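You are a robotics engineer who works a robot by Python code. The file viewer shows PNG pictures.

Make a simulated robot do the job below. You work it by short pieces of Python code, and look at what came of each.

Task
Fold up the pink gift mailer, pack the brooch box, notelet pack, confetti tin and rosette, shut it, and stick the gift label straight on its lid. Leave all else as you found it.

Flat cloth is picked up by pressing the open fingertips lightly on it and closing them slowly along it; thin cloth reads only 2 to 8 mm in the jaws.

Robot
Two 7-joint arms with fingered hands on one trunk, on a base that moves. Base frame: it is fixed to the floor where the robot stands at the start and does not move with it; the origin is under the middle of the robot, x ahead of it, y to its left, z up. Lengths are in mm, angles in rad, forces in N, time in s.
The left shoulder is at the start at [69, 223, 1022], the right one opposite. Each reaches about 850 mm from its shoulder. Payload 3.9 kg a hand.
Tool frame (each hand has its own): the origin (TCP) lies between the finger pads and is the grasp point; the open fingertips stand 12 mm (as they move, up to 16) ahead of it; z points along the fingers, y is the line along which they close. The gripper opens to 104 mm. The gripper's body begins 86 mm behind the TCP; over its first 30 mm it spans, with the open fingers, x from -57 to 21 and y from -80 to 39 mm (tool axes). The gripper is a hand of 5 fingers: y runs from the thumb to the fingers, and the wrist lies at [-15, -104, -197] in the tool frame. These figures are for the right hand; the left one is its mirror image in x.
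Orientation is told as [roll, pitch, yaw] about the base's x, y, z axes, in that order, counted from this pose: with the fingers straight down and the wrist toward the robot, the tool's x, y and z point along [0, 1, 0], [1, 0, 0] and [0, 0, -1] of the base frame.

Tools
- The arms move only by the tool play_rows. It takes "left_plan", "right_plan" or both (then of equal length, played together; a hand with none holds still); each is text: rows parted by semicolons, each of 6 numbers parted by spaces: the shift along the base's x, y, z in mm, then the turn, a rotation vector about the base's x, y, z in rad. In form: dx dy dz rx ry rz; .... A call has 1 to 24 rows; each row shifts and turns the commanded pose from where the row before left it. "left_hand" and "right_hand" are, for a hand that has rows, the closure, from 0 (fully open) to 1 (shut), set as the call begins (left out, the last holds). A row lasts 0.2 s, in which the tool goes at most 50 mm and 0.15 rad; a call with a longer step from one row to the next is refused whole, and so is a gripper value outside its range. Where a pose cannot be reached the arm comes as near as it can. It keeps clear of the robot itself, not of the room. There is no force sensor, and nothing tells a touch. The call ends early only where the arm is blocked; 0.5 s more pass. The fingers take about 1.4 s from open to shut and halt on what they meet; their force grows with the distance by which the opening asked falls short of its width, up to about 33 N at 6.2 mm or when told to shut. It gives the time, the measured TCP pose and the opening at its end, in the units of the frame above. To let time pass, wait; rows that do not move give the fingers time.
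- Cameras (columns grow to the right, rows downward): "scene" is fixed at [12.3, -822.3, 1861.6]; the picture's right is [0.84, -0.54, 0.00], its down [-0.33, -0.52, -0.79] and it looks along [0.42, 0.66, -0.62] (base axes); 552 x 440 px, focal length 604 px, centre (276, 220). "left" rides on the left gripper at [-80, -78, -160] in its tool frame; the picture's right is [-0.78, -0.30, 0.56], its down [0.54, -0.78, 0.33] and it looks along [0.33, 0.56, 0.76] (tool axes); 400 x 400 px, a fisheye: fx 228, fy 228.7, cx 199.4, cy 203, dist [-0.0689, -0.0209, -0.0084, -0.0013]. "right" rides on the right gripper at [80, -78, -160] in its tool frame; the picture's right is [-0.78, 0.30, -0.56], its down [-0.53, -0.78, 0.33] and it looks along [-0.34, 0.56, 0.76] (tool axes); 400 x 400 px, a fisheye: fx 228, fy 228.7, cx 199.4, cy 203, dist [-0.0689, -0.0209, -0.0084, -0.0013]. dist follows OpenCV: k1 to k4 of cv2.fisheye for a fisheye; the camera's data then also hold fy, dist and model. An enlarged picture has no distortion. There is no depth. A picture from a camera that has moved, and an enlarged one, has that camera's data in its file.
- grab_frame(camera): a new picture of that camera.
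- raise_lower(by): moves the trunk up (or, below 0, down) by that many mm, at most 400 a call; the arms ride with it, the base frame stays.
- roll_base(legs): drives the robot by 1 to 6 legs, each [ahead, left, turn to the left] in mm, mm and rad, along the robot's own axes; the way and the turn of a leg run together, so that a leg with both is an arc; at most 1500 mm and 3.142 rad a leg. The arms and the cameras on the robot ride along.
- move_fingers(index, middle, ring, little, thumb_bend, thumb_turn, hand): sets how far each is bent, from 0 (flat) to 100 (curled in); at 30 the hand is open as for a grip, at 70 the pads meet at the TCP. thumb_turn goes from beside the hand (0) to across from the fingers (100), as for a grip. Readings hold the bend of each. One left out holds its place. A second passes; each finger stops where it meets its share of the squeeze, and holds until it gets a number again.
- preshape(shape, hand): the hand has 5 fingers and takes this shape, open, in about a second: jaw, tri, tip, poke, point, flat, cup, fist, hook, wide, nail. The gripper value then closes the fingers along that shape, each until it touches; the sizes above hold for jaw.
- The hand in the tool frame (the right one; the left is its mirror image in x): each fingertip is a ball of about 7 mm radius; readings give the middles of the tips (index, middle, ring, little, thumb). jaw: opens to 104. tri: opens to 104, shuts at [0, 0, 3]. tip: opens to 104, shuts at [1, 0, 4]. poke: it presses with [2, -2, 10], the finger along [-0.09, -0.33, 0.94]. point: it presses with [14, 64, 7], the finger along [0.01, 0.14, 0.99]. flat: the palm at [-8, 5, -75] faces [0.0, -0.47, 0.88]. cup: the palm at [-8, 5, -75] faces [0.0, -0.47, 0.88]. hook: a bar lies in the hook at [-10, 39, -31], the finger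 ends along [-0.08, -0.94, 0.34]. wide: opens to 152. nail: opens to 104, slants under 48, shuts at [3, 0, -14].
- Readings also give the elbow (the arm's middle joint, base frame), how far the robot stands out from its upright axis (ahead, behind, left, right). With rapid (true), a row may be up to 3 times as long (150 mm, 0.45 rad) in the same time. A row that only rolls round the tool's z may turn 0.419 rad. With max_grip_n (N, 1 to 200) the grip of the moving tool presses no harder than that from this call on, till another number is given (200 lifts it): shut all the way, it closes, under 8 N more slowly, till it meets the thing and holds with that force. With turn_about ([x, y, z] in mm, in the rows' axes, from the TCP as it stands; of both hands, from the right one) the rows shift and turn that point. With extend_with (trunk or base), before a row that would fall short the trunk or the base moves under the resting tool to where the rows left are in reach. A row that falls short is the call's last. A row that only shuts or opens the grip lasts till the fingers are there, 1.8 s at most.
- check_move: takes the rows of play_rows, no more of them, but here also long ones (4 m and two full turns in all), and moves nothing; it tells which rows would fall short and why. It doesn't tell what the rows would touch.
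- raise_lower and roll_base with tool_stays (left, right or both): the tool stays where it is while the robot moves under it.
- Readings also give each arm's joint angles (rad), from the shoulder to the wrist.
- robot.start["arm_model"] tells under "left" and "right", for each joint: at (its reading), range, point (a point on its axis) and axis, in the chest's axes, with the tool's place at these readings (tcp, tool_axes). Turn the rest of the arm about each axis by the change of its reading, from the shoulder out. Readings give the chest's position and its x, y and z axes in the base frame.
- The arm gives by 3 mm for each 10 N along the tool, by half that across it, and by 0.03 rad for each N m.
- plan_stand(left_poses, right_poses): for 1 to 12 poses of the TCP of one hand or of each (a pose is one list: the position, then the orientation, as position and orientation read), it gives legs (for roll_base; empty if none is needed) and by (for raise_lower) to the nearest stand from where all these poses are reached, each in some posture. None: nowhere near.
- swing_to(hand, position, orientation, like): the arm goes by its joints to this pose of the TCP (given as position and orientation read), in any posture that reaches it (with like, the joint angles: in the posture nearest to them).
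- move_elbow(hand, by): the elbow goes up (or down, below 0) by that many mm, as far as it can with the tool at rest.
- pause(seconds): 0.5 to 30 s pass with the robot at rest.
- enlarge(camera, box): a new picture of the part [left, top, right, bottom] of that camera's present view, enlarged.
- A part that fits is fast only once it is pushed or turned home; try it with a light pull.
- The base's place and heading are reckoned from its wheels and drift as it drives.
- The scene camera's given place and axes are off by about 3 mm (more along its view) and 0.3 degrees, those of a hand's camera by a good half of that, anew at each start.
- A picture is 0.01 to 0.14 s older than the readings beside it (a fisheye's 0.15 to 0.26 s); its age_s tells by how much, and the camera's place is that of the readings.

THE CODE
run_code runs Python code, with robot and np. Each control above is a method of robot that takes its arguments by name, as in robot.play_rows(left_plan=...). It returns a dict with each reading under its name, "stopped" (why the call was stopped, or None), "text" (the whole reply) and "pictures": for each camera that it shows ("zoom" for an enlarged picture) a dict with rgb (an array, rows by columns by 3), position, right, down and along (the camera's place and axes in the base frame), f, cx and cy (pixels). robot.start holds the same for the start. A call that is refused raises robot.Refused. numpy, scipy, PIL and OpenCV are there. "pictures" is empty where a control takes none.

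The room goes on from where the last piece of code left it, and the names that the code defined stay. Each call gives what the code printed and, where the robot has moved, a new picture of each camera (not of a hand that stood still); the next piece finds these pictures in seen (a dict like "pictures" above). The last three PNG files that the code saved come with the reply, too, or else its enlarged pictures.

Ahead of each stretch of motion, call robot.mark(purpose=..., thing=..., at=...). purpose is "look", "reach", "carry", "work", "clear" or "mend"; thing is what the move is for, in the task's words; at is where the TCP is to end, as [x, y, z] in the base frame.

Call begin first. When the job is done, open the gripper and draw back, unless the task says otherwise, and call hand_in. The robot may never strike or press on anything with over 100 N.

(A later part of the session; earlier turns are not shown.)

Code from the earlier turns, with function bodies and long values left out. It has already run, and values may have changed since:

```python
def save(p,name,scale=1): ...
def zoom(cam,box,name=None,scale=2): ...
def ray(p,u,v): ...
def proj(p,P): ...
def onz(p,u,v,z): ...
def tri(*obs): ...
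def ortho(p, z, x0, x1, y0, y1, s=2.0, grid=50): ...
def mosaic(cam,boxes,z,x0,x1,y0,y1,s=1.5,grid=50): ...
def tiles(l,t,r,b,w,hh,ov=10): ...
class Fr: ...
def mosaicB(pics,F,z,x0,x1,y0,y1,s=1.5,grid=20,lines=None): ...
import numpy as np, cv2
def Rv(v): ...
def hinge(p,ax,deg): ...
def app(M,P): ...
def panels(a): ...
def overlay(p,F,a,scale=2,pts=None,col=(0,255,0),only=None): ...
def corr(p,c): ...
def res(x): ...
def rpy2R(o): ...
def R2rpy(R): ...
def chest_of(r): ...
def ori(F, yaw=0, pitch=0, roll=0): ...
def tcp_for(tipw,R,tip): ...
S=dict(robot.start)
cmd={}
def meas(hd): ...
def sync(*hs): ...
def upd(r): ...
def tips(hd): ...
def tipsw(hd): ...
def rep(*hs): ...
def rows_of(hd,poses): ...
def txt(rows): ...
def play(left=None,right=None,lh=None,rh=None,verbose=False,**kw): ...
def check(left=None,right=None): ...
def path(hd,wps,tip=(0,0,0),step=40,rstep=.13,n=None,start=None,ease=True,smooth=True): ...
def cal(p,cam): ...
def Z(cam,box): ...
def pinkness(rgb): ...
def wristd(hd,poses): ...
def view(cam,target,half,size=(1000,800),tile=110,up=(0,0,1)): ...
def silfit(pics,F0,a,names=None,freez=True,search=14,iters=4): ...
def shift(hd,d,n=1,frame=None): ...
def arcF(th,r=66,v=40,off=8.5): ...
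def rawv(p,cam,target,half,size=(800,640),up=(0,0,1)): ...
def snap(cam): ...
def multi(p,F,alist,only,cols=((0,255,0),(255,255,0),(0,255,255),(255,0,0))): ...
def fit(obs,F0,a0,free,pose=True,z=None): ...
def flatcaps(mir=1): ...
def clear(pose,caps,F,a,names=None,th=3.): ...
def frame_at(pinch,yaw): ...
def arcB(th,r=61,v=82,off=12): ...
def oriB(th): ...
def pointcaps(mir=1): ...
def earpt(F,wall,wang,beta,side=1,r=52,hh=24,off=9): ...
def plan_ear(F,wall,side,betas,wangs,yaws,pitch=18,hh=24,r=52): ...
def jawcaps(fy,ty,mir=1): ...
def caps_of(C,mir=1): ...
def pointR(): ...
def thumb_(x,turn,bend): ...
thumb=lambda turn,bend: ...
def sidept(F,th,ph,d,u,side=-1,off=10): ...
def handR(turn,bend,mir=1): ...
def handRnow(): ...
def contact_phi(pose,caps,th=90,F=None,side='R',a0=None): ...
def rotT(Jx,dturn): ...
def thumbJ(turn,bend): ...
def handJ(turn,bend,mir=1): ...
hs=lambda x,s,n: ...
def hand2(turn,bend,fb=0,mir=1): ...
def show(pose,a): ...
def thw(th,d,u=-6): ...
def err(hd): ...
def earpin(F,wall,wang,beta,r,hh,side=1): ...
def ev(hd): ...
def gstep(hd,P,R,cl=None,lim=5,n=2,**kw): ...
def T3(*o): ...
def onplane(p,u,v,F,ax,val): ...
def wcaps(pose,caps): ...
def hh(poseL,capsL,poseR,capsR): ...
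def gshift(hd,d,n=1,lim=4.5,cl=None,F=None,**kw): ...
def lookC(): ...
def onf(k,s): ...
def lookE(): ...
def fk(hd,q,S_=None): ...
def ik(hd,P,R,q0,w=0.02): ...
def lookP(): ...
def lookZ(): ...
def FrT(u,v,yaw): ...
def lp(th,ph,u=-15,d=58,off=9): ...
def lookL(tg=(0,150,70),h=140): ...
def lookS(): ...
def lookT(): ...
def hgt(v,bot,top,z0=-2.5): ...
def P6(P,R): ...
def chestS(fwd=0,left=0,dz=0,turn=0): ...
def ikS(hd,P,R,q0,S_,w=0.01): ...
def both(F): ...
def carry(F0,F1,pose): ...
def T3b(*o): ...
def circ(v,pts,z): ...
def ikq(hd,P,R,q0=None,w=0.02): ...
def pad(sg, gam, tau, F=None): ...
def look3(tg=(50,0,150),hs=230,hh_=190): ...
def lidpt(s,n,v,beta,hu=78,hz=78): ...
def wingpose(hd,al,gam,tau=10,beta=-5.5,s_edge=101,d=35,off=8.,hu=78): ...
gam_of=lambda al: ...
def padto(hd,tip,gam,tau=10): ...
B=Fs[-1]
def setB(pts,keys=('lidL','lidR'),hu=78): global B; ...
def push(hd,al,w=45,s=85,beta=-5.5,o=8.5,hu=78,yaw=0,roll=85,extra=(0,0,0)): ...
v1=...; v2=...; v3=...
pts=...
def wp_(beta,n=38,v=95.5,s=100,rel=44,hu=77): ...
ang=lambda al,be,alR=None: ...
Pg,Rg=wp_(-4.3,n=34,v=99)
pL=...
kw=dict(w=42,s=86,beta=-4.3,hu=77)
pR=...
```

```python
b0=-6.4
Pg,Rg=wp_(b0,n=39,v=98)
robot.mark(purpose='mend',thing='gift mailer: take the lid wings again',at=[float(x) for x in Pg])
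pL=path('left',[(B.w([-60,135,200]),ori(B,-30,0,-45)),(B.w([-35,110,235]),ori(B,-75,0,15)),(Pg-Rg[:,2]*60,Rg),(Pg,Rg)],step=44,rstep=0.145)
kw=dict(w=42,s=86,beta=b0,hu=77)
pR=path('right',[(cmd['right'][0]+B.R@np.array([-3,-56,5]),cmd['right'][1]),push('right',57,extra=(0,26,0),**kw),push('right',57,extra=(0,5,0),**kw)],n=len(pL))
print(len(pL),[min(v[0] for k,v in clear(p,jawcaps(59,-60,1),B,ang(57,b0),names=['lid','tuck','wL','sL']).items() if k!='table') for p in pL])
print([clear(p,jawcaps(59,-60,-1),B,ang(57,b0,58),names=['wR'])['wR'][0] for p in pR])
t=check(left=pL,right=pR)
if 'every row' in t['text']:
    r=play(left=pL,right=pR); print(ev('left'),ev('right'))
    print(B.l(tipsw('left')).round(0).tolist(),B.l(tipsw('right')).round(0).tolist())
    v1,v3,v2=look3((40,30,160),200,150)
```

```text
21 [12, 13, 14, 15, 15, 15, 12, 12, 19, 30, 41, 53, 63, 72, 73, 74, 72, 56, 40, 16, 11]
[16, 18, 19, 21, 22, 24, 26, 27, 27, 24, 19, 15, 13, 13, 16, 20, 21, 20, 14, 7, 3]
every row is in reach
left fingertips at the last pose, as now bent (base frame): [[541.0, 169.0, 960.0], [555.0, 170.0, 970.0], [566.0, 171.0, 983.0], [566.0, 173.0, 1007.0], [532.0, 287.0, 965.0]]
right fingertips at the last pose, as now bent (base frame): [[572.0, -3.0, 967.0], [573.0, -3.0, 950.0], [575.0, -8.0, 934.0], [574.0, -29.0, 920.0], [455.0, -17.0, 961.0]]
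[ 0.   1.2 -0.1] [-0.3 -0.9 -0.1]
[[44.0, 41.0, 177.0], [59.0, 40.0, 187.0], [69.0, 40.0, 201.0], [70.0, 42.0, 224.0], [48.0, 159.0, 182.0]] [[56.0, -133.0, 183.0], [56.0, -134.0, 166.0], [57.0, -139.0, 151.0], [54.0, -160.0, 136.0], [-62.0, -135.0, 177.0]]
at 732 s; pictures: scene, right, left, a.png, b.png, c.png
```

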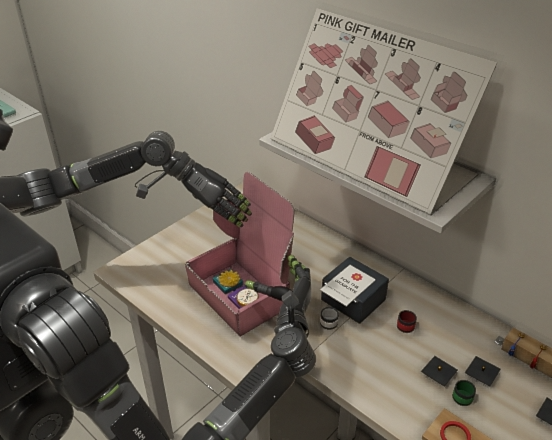

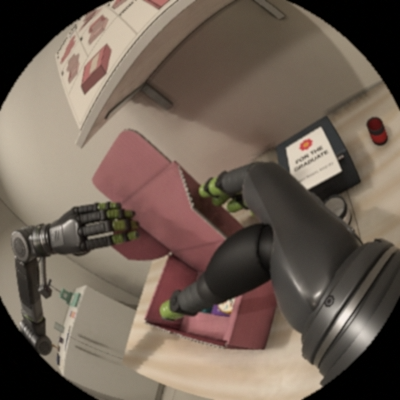

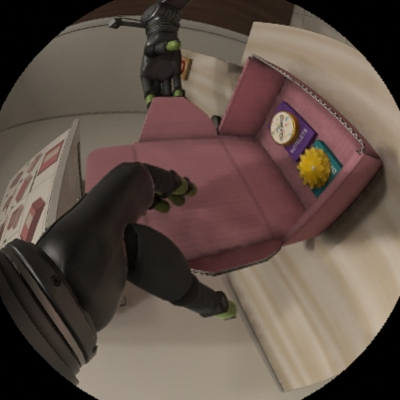

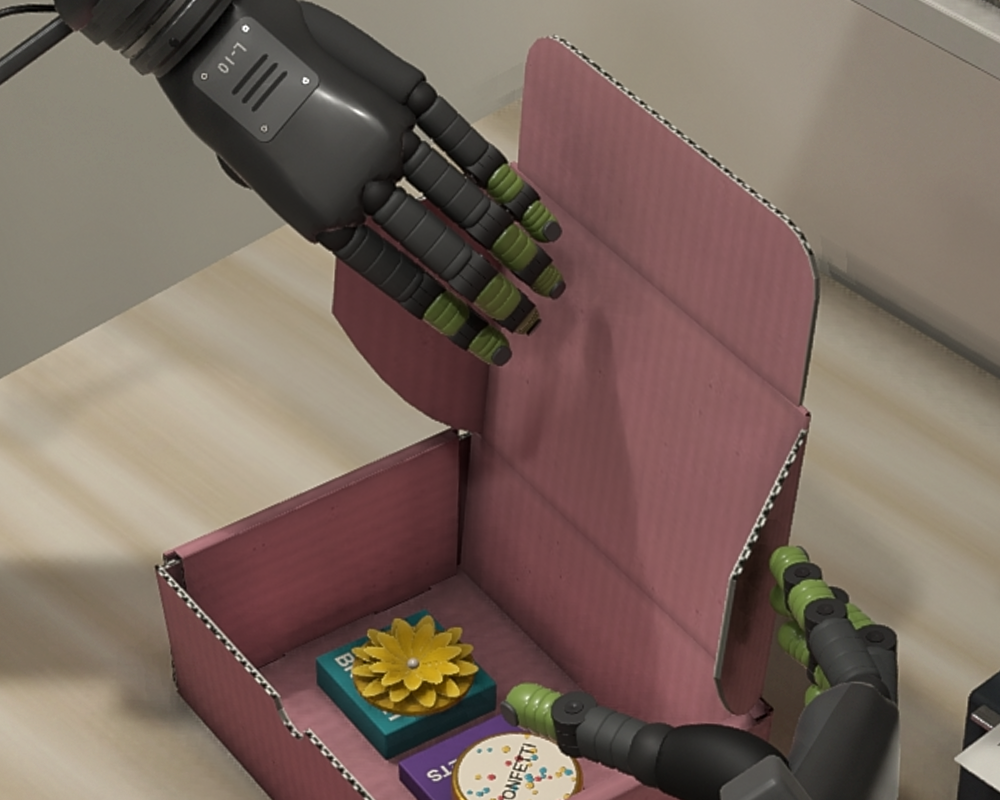

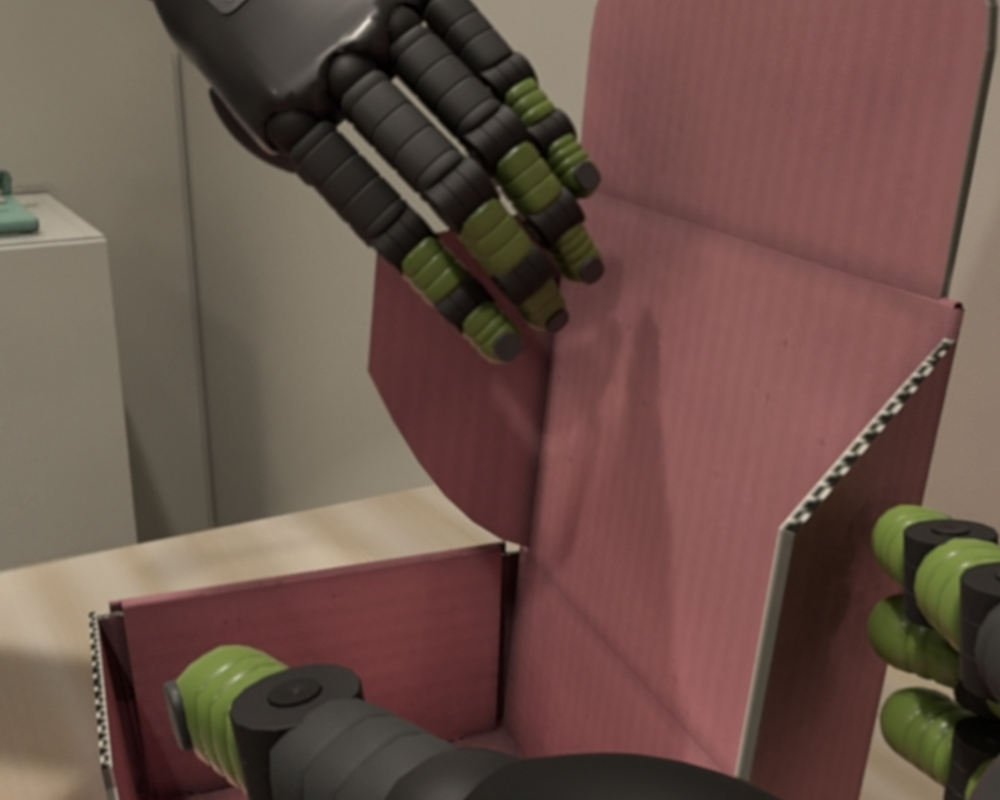

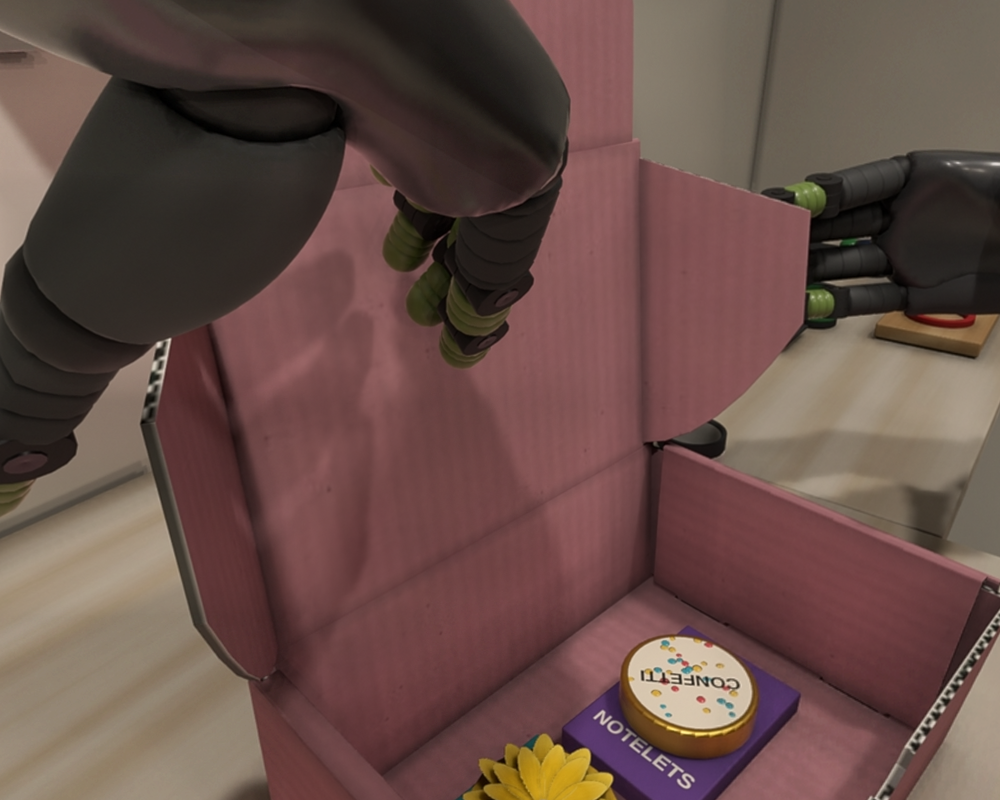

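```python
import inspect
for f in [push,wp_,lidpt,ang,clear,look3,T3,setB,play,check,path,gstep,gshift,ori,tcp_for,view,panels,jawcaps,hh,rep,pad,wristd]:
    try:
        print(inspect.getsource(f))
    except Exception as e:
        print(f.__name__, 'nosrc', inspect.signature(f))
rep('left','right')
print(b0,kw)
```

```text
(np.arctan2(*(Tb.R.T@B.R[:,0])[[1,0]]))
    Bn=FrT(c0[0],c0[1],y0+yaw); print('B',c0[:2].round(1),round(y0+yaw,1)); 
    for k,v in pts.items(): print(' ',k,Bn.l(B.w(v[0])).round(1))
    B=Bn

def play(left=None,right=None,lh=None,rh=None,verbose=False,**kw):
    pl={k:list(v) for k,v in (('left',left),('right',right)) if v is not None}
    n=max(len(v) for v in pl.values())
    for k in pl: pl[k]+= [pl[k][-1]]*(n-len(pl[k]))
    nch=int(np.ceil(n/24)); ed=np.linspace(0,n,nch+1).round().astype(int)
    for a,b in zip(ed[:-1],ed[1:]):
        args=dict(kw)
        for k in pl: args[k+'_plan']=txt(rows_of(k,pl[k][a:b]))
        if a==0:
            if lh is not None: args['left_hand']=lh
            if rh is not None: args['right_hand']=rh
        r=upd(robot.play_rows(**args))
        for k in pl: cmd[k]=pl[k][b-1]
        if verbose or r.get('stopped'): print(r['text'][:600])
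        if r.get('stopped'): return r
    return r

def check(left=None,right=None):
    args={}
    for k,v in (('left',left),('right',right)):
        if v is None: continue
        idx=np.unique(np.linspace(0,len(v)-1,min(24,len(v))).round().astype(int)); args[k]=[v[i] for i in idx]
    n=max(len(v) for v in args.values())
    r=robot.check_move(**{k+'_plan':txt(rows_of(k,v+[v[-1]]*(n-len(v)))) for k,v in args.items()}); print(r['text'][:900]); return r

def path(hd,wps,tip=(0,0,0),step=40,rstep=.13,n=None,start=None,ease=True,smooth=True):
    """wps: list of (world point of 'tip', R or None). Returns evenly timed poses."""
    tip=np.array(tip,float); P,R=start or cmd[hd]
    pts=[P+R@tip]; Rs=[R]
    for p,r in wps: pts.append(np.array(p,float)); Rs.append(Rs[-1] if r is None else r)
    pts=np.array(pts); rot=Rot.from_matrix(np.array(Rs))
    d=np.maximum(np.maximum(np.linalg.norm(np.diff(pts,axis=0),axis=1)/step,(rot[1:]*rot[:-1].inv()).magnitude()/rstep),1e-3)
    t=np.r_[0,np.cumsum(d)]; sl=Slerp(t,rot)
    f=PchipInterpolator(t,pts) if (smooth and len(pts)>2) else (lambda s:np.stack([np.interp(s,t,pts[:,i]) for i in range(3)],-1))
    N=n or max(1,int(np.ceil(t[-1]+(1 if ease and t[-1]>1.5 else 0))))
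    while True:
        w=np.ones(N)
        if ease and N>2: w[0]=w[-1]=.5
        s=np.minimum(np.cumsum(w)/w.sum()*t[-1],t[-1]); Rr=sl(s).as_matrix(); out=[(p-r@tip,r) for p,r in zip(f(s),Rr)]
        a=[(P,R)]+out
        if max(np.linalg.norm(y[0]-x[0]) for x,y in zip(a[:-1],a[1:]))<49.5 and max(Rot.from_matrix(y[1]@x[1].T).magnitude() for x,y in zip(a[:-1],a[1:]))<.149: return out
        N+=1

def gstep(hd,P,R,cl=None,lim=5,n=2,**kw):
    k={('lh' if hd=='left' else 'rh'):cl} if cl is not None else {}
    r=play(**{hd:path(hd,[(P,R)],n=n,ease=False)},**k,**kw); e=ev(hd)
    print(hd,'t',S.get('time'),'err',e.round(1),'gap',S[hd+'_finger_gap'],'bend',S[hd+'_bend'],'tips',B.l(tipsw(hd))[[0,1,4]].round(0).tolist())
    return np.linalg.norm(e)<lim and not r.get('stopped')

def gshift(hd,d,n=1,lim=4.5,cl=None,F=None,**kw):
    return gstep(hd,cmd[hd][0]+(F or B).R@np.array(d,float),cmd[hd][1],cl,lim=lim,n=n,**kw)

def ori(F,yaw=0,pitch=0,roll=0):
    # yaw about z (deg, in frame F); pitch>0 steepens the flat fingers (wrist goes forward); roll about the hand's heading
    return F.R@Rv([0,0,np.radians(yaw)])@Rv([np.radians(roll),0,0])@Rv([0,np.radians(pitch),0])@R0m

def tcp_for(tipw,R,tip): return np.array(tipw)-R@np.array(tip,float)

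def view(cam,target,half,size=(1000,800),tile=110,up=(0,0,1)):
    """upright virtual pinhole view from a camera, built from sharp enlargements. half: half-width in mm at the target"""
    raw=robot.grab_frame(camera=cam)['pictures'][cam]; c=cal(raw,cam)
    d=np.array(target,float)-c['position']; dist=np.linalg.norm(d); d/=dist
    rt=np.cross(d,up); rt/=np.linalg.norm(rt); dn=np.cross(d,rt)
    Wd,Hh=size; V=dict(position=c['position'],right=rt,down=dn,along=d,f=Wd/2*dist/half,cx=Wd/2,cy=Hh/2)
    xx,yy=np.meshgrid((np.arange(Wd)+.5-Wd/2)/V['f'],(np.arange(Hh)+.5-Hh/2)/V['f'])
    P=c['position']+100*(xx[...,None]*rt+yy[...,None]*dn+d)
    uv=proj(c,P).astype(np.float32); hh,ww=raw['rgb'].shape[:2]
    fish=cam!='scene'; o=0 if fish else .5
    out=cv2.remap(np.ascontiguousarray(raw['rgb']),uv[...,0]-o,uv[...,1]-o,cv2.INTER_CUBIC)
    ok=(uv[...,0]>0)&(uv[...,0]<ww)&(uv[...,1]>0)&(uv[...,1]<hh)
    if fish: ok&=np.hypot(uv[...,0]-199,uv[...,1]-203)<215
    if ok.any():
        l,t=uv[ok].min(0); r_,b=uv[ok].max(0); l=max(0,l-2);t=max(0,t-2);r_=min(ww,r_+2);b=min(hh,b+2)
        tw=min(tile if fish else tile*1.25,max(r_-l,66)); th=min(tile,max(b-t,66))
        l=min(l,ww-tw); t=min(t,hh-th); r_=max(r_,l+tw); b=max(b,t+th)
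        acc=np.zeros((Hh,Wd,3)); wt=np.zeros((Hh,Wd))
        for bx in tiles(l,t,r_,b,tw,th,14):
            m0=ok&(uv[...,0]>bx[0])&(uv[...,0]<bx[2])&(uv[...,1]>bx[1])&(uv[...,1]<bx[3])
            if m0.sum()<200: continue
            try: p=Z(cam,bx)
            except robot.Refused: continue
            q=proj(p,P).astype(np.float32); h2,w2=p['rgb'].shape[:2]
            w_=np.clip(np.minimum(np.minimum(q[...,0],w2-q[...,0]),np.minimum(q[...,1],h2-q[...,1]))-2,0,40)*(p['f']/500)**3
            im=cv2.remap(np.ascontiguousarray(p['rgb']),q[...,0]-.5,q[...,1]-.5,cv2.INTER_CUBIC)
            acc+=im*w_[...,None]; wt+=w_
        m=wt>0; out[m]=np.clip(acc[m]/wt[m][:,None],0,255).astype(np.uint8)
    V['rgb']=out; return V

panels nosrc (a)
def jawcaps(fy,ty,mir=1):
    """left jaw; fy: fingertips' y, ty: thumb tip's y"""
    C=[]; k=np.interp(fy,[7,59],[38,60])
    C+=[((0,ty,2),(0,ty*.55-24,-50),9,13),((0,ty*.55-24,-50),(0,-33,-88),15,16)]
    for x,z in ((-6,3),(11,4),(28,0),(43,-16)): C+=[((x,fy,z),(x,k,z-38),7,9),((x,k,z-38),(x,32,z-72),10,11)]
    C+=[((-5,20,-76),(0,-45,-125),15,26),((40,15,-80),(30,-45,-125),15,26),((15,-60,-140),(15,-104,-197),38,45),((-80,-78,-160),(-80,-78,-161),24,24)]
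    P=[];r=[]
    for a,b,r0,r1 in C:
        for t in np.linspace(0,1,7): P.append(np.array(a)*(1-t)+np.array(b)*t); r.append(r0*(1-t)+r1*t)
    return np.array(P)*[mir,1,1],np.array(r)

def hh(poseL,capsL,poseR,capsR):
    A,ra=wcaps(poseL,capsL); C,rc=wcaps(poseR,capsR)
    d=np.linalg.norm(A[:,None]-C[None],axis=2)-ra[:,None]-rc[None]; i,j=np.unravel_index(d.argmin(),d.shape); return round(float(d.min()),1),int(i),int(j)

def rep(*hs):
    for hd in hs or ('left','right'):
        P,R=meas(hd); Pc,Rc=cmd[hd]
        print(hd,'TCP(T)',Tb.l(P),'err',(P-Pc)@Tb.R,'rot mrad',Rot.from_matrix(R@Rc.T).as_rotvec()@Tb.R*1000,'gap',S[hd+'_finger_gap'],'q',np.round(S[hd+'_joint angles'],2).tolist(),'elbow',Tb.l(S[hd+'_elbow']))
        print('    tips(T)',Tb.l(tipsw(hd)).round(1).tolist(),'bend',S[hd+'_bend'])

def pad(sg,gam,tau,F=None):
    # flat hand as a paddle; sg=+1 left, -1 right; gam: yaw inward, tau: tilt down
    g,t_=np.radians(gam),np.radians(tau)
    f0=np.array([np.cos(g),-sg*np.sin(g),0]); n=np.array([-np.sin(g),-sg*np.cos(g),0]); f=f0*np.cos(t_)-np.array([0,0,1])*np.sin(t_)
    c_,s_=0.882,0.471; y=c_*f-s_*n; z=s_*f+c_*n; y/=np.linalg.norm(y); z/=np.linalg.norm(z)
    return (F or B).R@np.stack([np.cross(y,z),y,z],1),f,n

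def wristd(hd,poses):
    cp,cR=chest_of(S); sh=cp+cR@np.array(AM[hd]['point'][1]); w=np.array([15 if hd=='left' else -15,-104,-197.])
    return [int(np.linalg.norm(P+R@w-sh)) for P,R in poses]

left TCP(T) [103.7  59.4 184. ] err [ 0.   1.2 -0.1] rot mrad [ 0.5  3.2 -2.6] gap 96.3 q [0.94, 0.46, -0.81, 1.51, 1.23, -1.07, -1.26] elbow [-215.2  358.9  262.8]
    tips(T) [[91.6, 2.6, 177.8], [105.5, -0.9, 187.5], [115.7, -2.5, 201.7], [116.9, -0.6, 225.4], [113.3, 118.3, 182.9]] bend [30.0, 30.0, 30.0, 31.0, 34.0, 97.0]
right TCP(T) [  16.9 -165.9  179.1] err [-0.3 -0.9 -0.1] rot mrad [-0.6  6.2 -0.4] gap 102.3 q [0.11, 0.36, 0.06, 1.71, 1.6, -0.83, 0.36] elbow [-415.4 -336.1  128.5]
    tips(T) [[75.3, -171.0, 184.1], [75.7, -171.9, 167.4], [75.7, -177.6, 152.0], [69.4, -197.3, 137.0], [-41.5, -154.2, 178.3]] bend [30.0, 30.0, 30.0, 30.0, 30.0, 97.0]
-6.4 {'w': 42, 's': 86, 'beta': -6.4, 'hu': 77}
at 732 s; pictures: none, as the robot has not moved
```

```python
v1,v3,v2=look3((40,0,140),230,200)
```

```text
at 757 s; pictures: a.png, b.png, c.png
```

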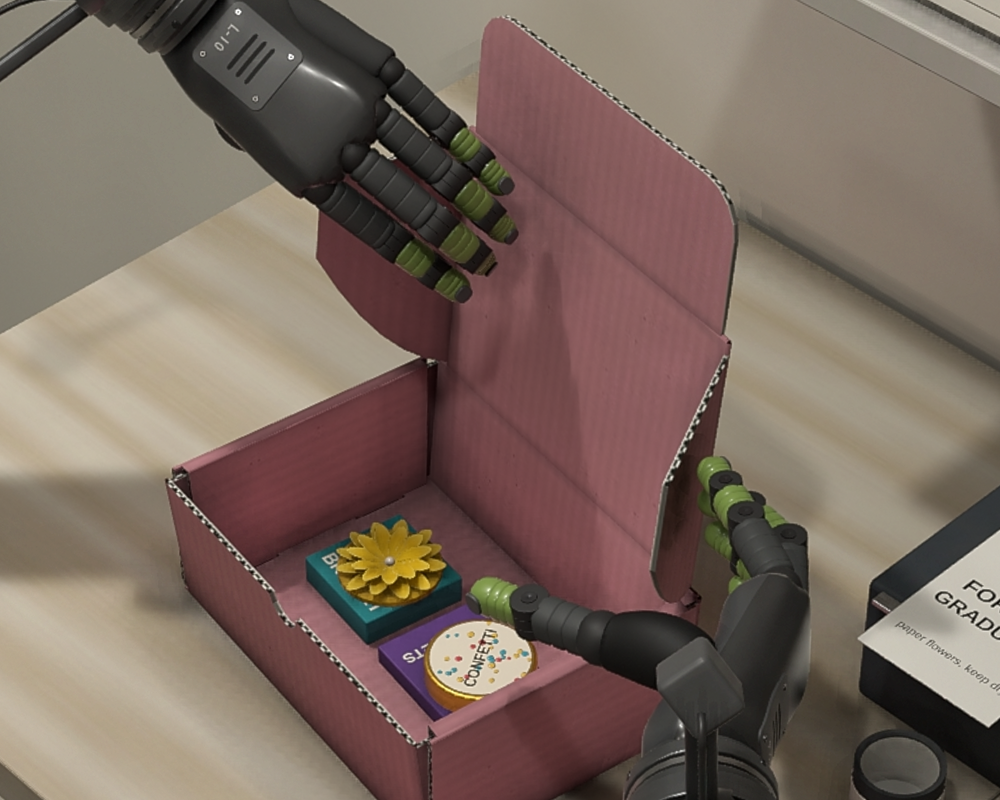

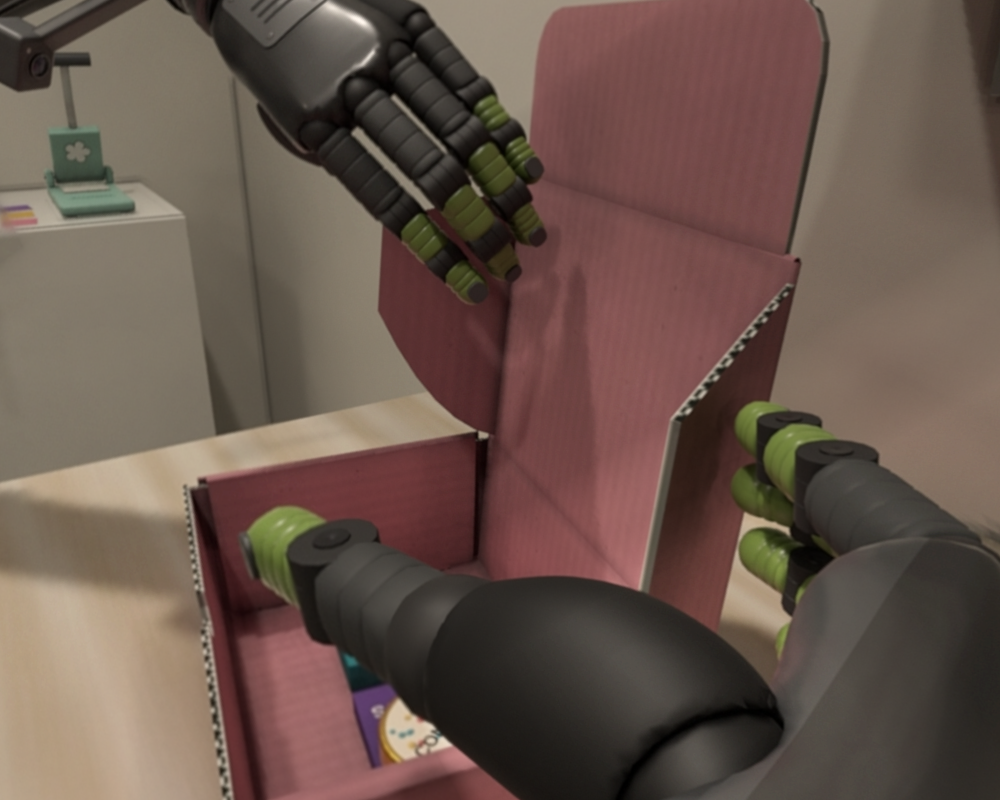

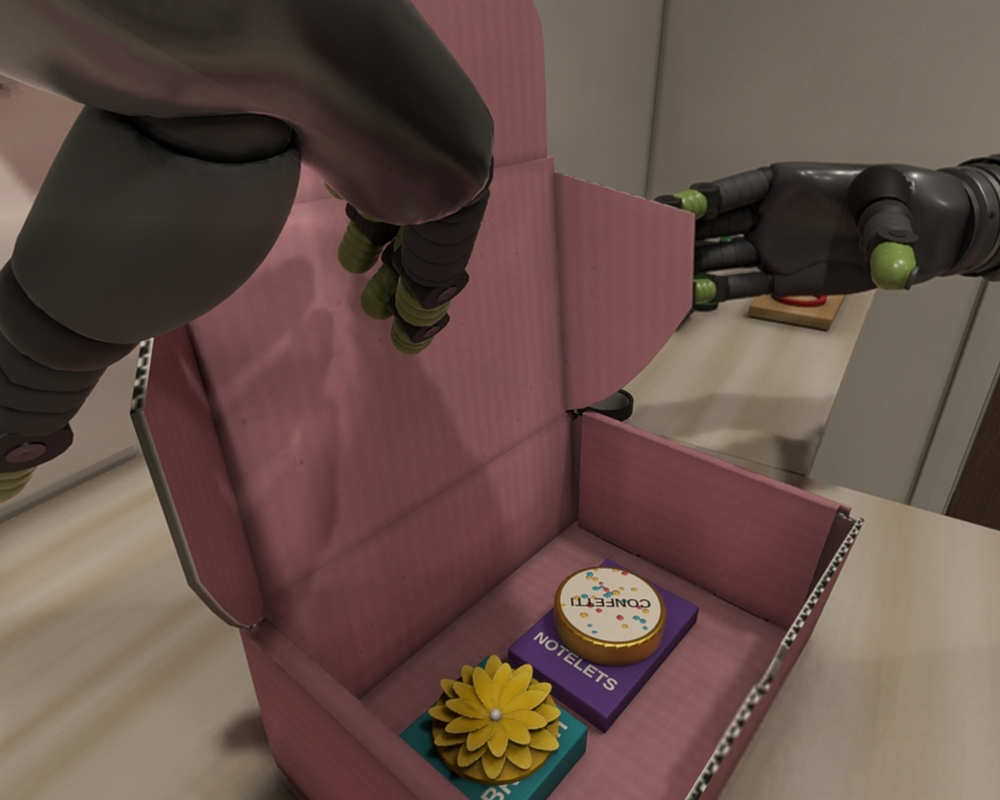

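```python
robot.mark(purpose='work',thing='lid wings of the pink gift mailer',at=wp_(b0)[0].round().tolist())
ok=True
for cl,al,vv,n in [(0.45,61,98,3),(0.7,73,97,2),(0.85,84,96,2),(1.0,100,95.5,3)]:
    pl=path('left',[wp_(b0,n=38.5,v=vv)],n=n,ease=False)
    pr=path('right',[push('right',al,**kw)],n=n,ease=False)
    r=play(left=pl,right=pr,lh=cl,max_grip_n=15)
    print(cl,al,'errL',ev('left').round(1),'errR',ev('right').round(1),'gap',S['left_finger_gap'],S['left_bend'],B.l(tipsw('left'))[[0,1,2,4]].round(0).tolist())
    if r.get('stopped') or np.linalg.norm(ev('left'))>6 or np.linalg.norm(ev('right'))>6: ok=False; break
v1,v3,v2=look3((40,0,140),230,200)
```

```text
0.45 61 errL [-1.3  1.9  0.2] errR [ 1.  -2.7 -0.5] gap 58.8 [48.0, 46.0, 48.0, 48.0, 48.0, 100.0] [[44.0, 64.0, 176.0], [58.0, 60.0, 187.0], [70.0, 63.0, 200.0], [49.0, 135.0, 180.0]]
0.7 73 errL [-0.6  1.4 -0.8] errR [ 0.2 -4.   0.3] gap 35.8 [59.0, 57.0, 59.0, 58.0, 56.0, 100.0] [[45.0, 77.0, 176.0], [58.0, 74.0, 186.0], [70.0, 75.0, 198.0], [48.0, 122.0, 181.0]]
0.85 84 errL [-1.8  1.8 -0.1] errR [ 0.6 -1.4 -0. ] gap 21.4 [71.0, 65.0, 66.0, 66.0, 63.0, 100.0] [[43.0, 89.0, 179.0], [56.0, 81.0, 188.0], [68.0, 85.0, 201.0], [44.0, 106.0, 181.0]]
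1.0 100 errL [-0.5  1.   1. ] errR [-1.1 -2.   0.6] gap 6.9 [70.0, 70.0, 70.0, 71.0, 67.0, 100.0] [[44.0, 89.0, 178.0], [57.0, 89.0, 189.0], [69.0, 89.0, 201.0], [46.0, 102.0, 182.0]]
at 762 s; pictures: scene, right, left, a.png, b.png, c.png
```

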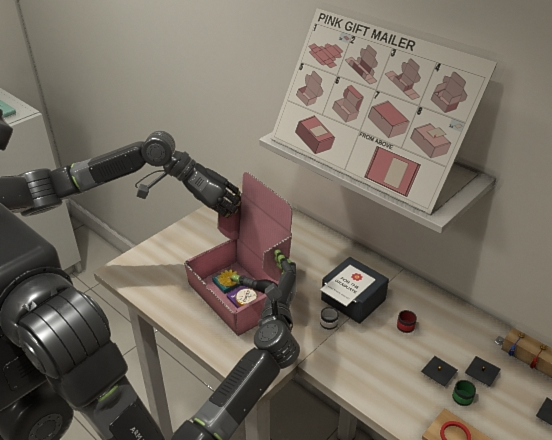

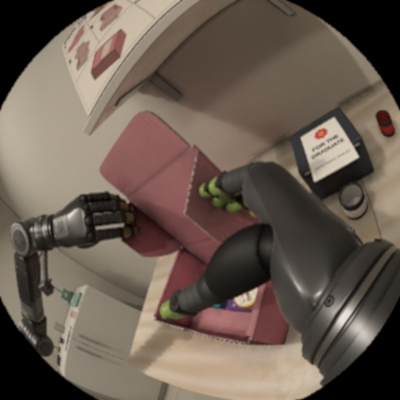

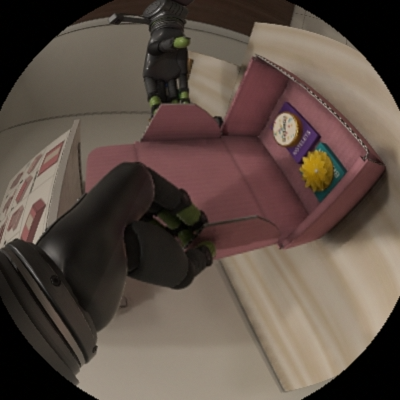

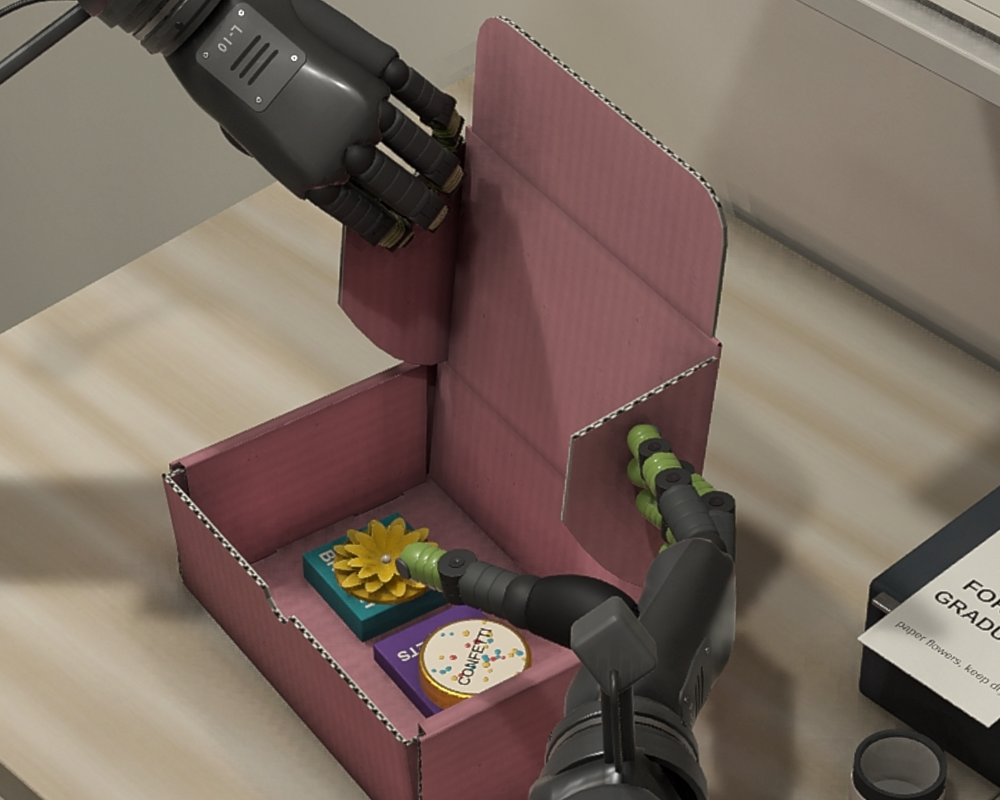

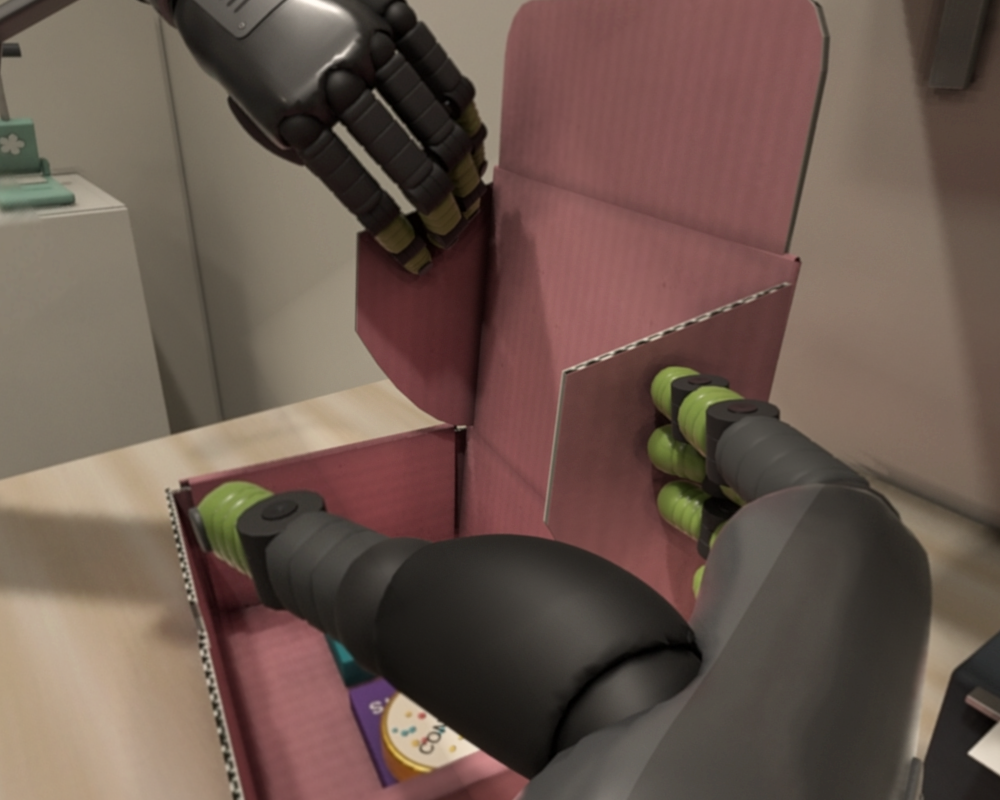

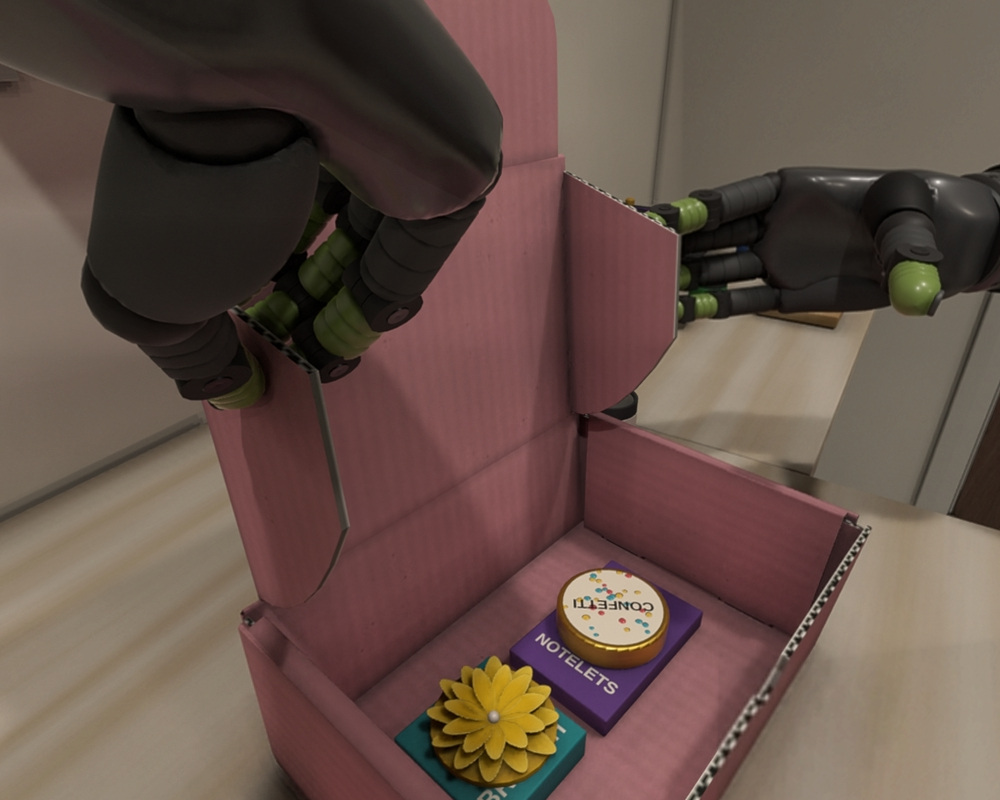

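```python
pts=dict(
wRt=T3((v1,572,437),(v3,565,372),(v2,679,235)),
wRb=T3((v1,563,517),(v3,546,521),(v2,676,337)),
wLt=T3((v1,343,228),(v3,358,233),(v2,316,372)),
wLb=T3((v1,339,304),(v3,356,331),(v2,347,528)),
lidR=T3((v1,719,344),(v3,799,259),(v2,564,157)),
lidL=T3((v1,467,127),(v3,495,166)),
fR=T3((v1,415,740),(v2,868,528)),
fL=T3((v1,165,475),(v3,168,490)),
sLb=T3((v1,427,366),(v3,455,428),(v2,262,617)),
sLf=T3((v1,186,475),(v3,190,487)),
)
for k,v in pts.items(): print(k,v)
```

```text
wRt (array([ 15. , -88.3, 192.2]), array([1.1, 2.5, 1.5]))
wRb (array([ 10.4, -88.7, 146.8]), array([2.2, 3. , 0.9]))
wLt (array([ 16.7,  93.7, 191.7]), array([0.5, 1.4, 1.8]))
wLb (array([ 12.7,  94.2, 145.8]), array([1.2, 2.3, 1.2]))
lidR (array([ 85.6, -98.2, 216.8]), array([1.2, 2.1, 1.2]))
lidL (array([ 89.8,  99.2, 214.8]), array([1., 1.]))
fR (array([ -81.8, -105.6,   78.2]), array([1.9, 1.9]))
fL (array([-82.2, 104.8,  77.7]), array([1.7, 1.7]))
sLb (array([ 66.1, 100.2,  78.8]), array([0.3, 2.4, 2.2]))
sLf (array([-73.4,  99.1,  78.8]), array([0.5, 0.5]))
at 762 s; pictures: none, as the robot has not moved
```

```python
def swing(b_from,b_to,n,alR=101,hu0=77,hu1=77):
    w=np.ones(n); w[0]=w[-1]=.5; s=np.cumsum(w)/w.sum()
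    L=[];Rr=[]
    for t in s:
        b=b_from+(b_to-b_from)*t; hu=hu0+(hu1-hu0)*t
        L.append(wp_(b,n=38.5,v=95.5,hu=hu)); Rr.append(push('right',alR,beta=b+1,w=42,s=86,hu=hu-1))
    return L,Rr
L,Rr=swing(b0,28,8,hu1=76)
check(left=L,right=Rr)
robot.mark(purpose='work',thing='lid of the pink gift mailer',at=L[-1][0].round().tolist())
r=play(left=L,right=Rr)
print('errL',ev('left').round(1),'errR',ev('right').round(1),'gap',S['left_finger_gap'],S['left_bend'])
v1,v3,v2=look3((10,0,120),230,200)
```

```text
every row is in reach
left fingertips at the last pose, as now bent (base frame): [[485.0, 212.0, 925.0], [489.0, 212.0, 941.0], [492.0, 212.0, 957.0], [486.0, 212.0, 975.0], [483.0, 225.0, 929.0]]
right fingertips at the last pose, as now bent (base frame): [[509.0, 25.0, 933.0], [509.0, 25.0, 916.0], [511.0, 20.0, 900.0], [510.0, -1.0, 886.0], [391.0, 11.0, 927.0]]
errL [-3.   2.3  5.4] errR [-3.2 -3.7  1.5] gap 4.5 [70.0, 70.0, 70.0, 71.0, 68.0, 100.0]
at 764 s; pictures: scene, right, left, a.png, b.png, c.png
```

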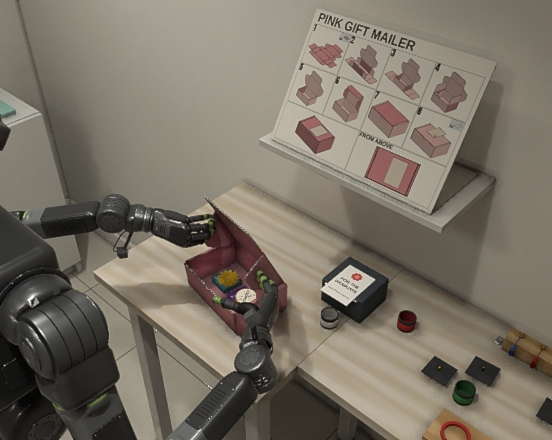

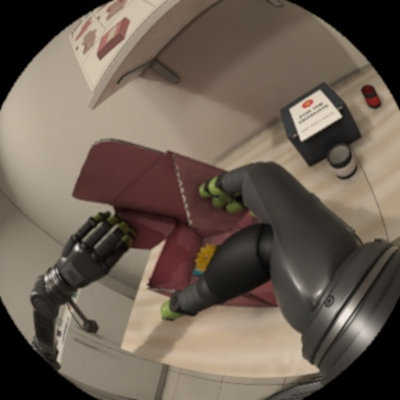

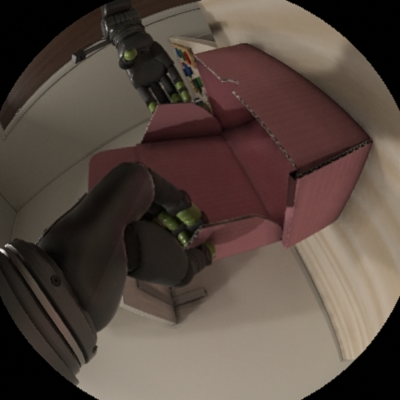

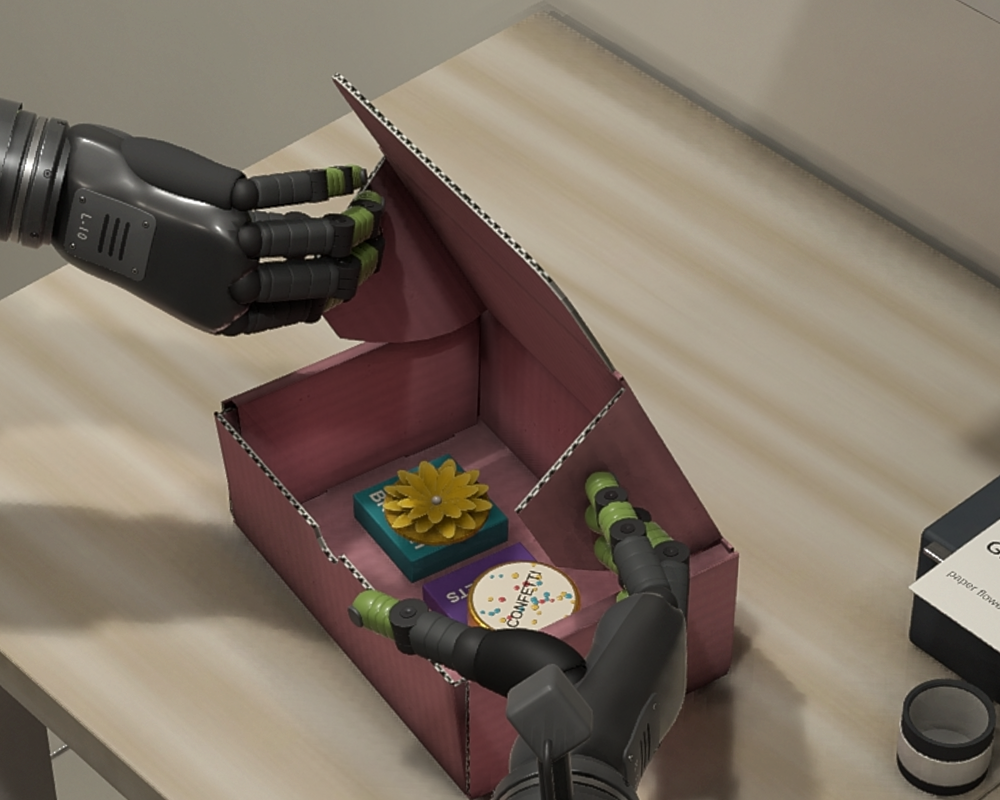

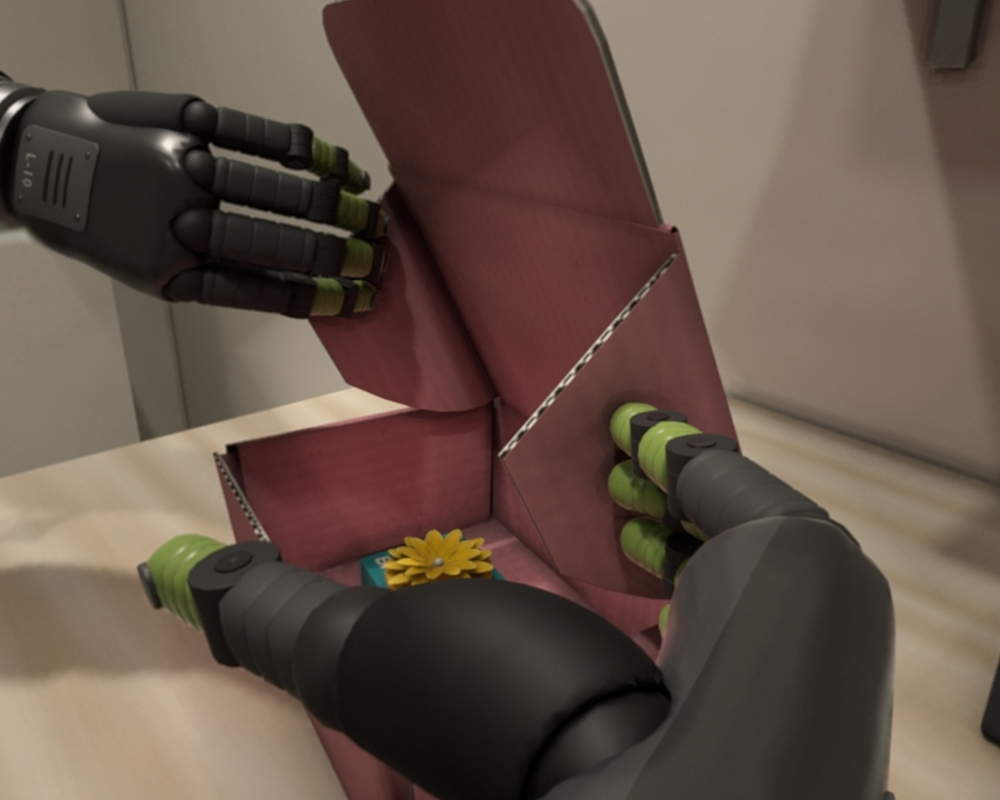

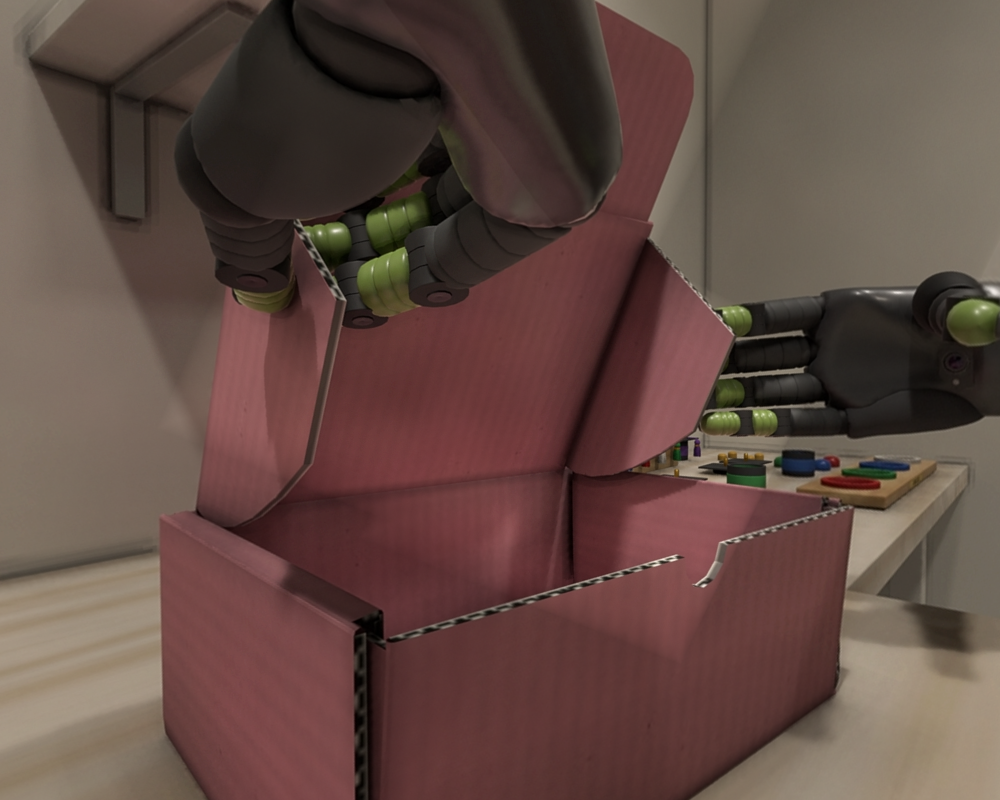

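```python
va=view('left',B.w((50,98,80)),55); save(va['rgb'],'a.png')
vb=view('right',B.w((45,98,80)),70); save(vb['rgb'],'b.png')
vc=view('left',B.w((50,-98,80)),70); save(vc['rgb'],'c.png')
pts=dict(
wRt=T3((v1,519,508),(v3,502,455),(v2,733,335)),
wLb=T3((v1,341,338),(v3,347,381),(v2,308,465)),
lidR=T3((v1,622,378),(v3,675,230),(v2,651,222)),
lidL=T3((v1,384,153),(v3,389,166)),
fR=T3((v1,466,683),(v2,852,508)),
fL=T3((v1,217,414),(v3,215,455),(v2,368,645)),
sLf=T3((v1,238,412),(v3,238,451),(v2,383,612)),
)
for k,v in pts.items(): print(k,v)
rep('left','right')
```

```text
wRt (array([-40.8, -88.6, 146.7]), array([1.7, 2.1, 0.7]))
wLb (array([-19. ,  94.8, 103.9]), array([0.9, 1.1, 0.7]))
lidR (array([  7.2, -95.9, 204. ]), array([0.8, 2.1, 1.6]))
lidL (array([  8.4,  94.9, 202.8]), array([0.9, 0.9]))
fR (array([ -81.4, -107.2,   77.4]), array([2., 2.]))
fL (array([-80.4, 110.3,  74.9]), array([1. , 3.1, 3.2]))
sLf (array([-72.2, 102.7,  77.7]), array([0.5, 2.2, 2.6]))
left TCP(T) [ 45.7  66.7 154.5] err [-3.   2.3  5.4] rot mrad [-2.8 -5.  -1.6] gap 4.5 q [0.47, 0.63, -0.78, 1.89, 0.78, -0.41, -1.39] elbow [-333.1  411.3  194.7]
    tips(T) [[45.2, 59.2, 146.3], [50.3, 58.1, 164.0], [52.8, 58.2, 180.8], [46.2, 60.8, 199.1], [47.6, 72.2, 153.8]] bend [70.0, 70.0, 70.0, 71.0, 68.0, 100.0]
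right TCP(T) [ -40.2 -125.   146.2] err [-3.2 -3.7  1.5] rot mrad [ 0.9  2.9 -0.4] gap 102.3 q [-0.08, 0.29, 0.03, 1.84, 1.57, -0.75, 0.28] elbow [-475.3 -312.3  121.2]
    tips(T) [[18.8, -131.3, 151.7], [18.5, -131.5, 134.7], [18.8, -136.7, 119.3], [12.4, -156.3, 104.2], [-98.5, -113.3, 145.3]] bend [30.0, 30.0, 30.0, 30.0, 30.0, 97.0]
at 764 s; pictures: a.png, b.png, c.png
```

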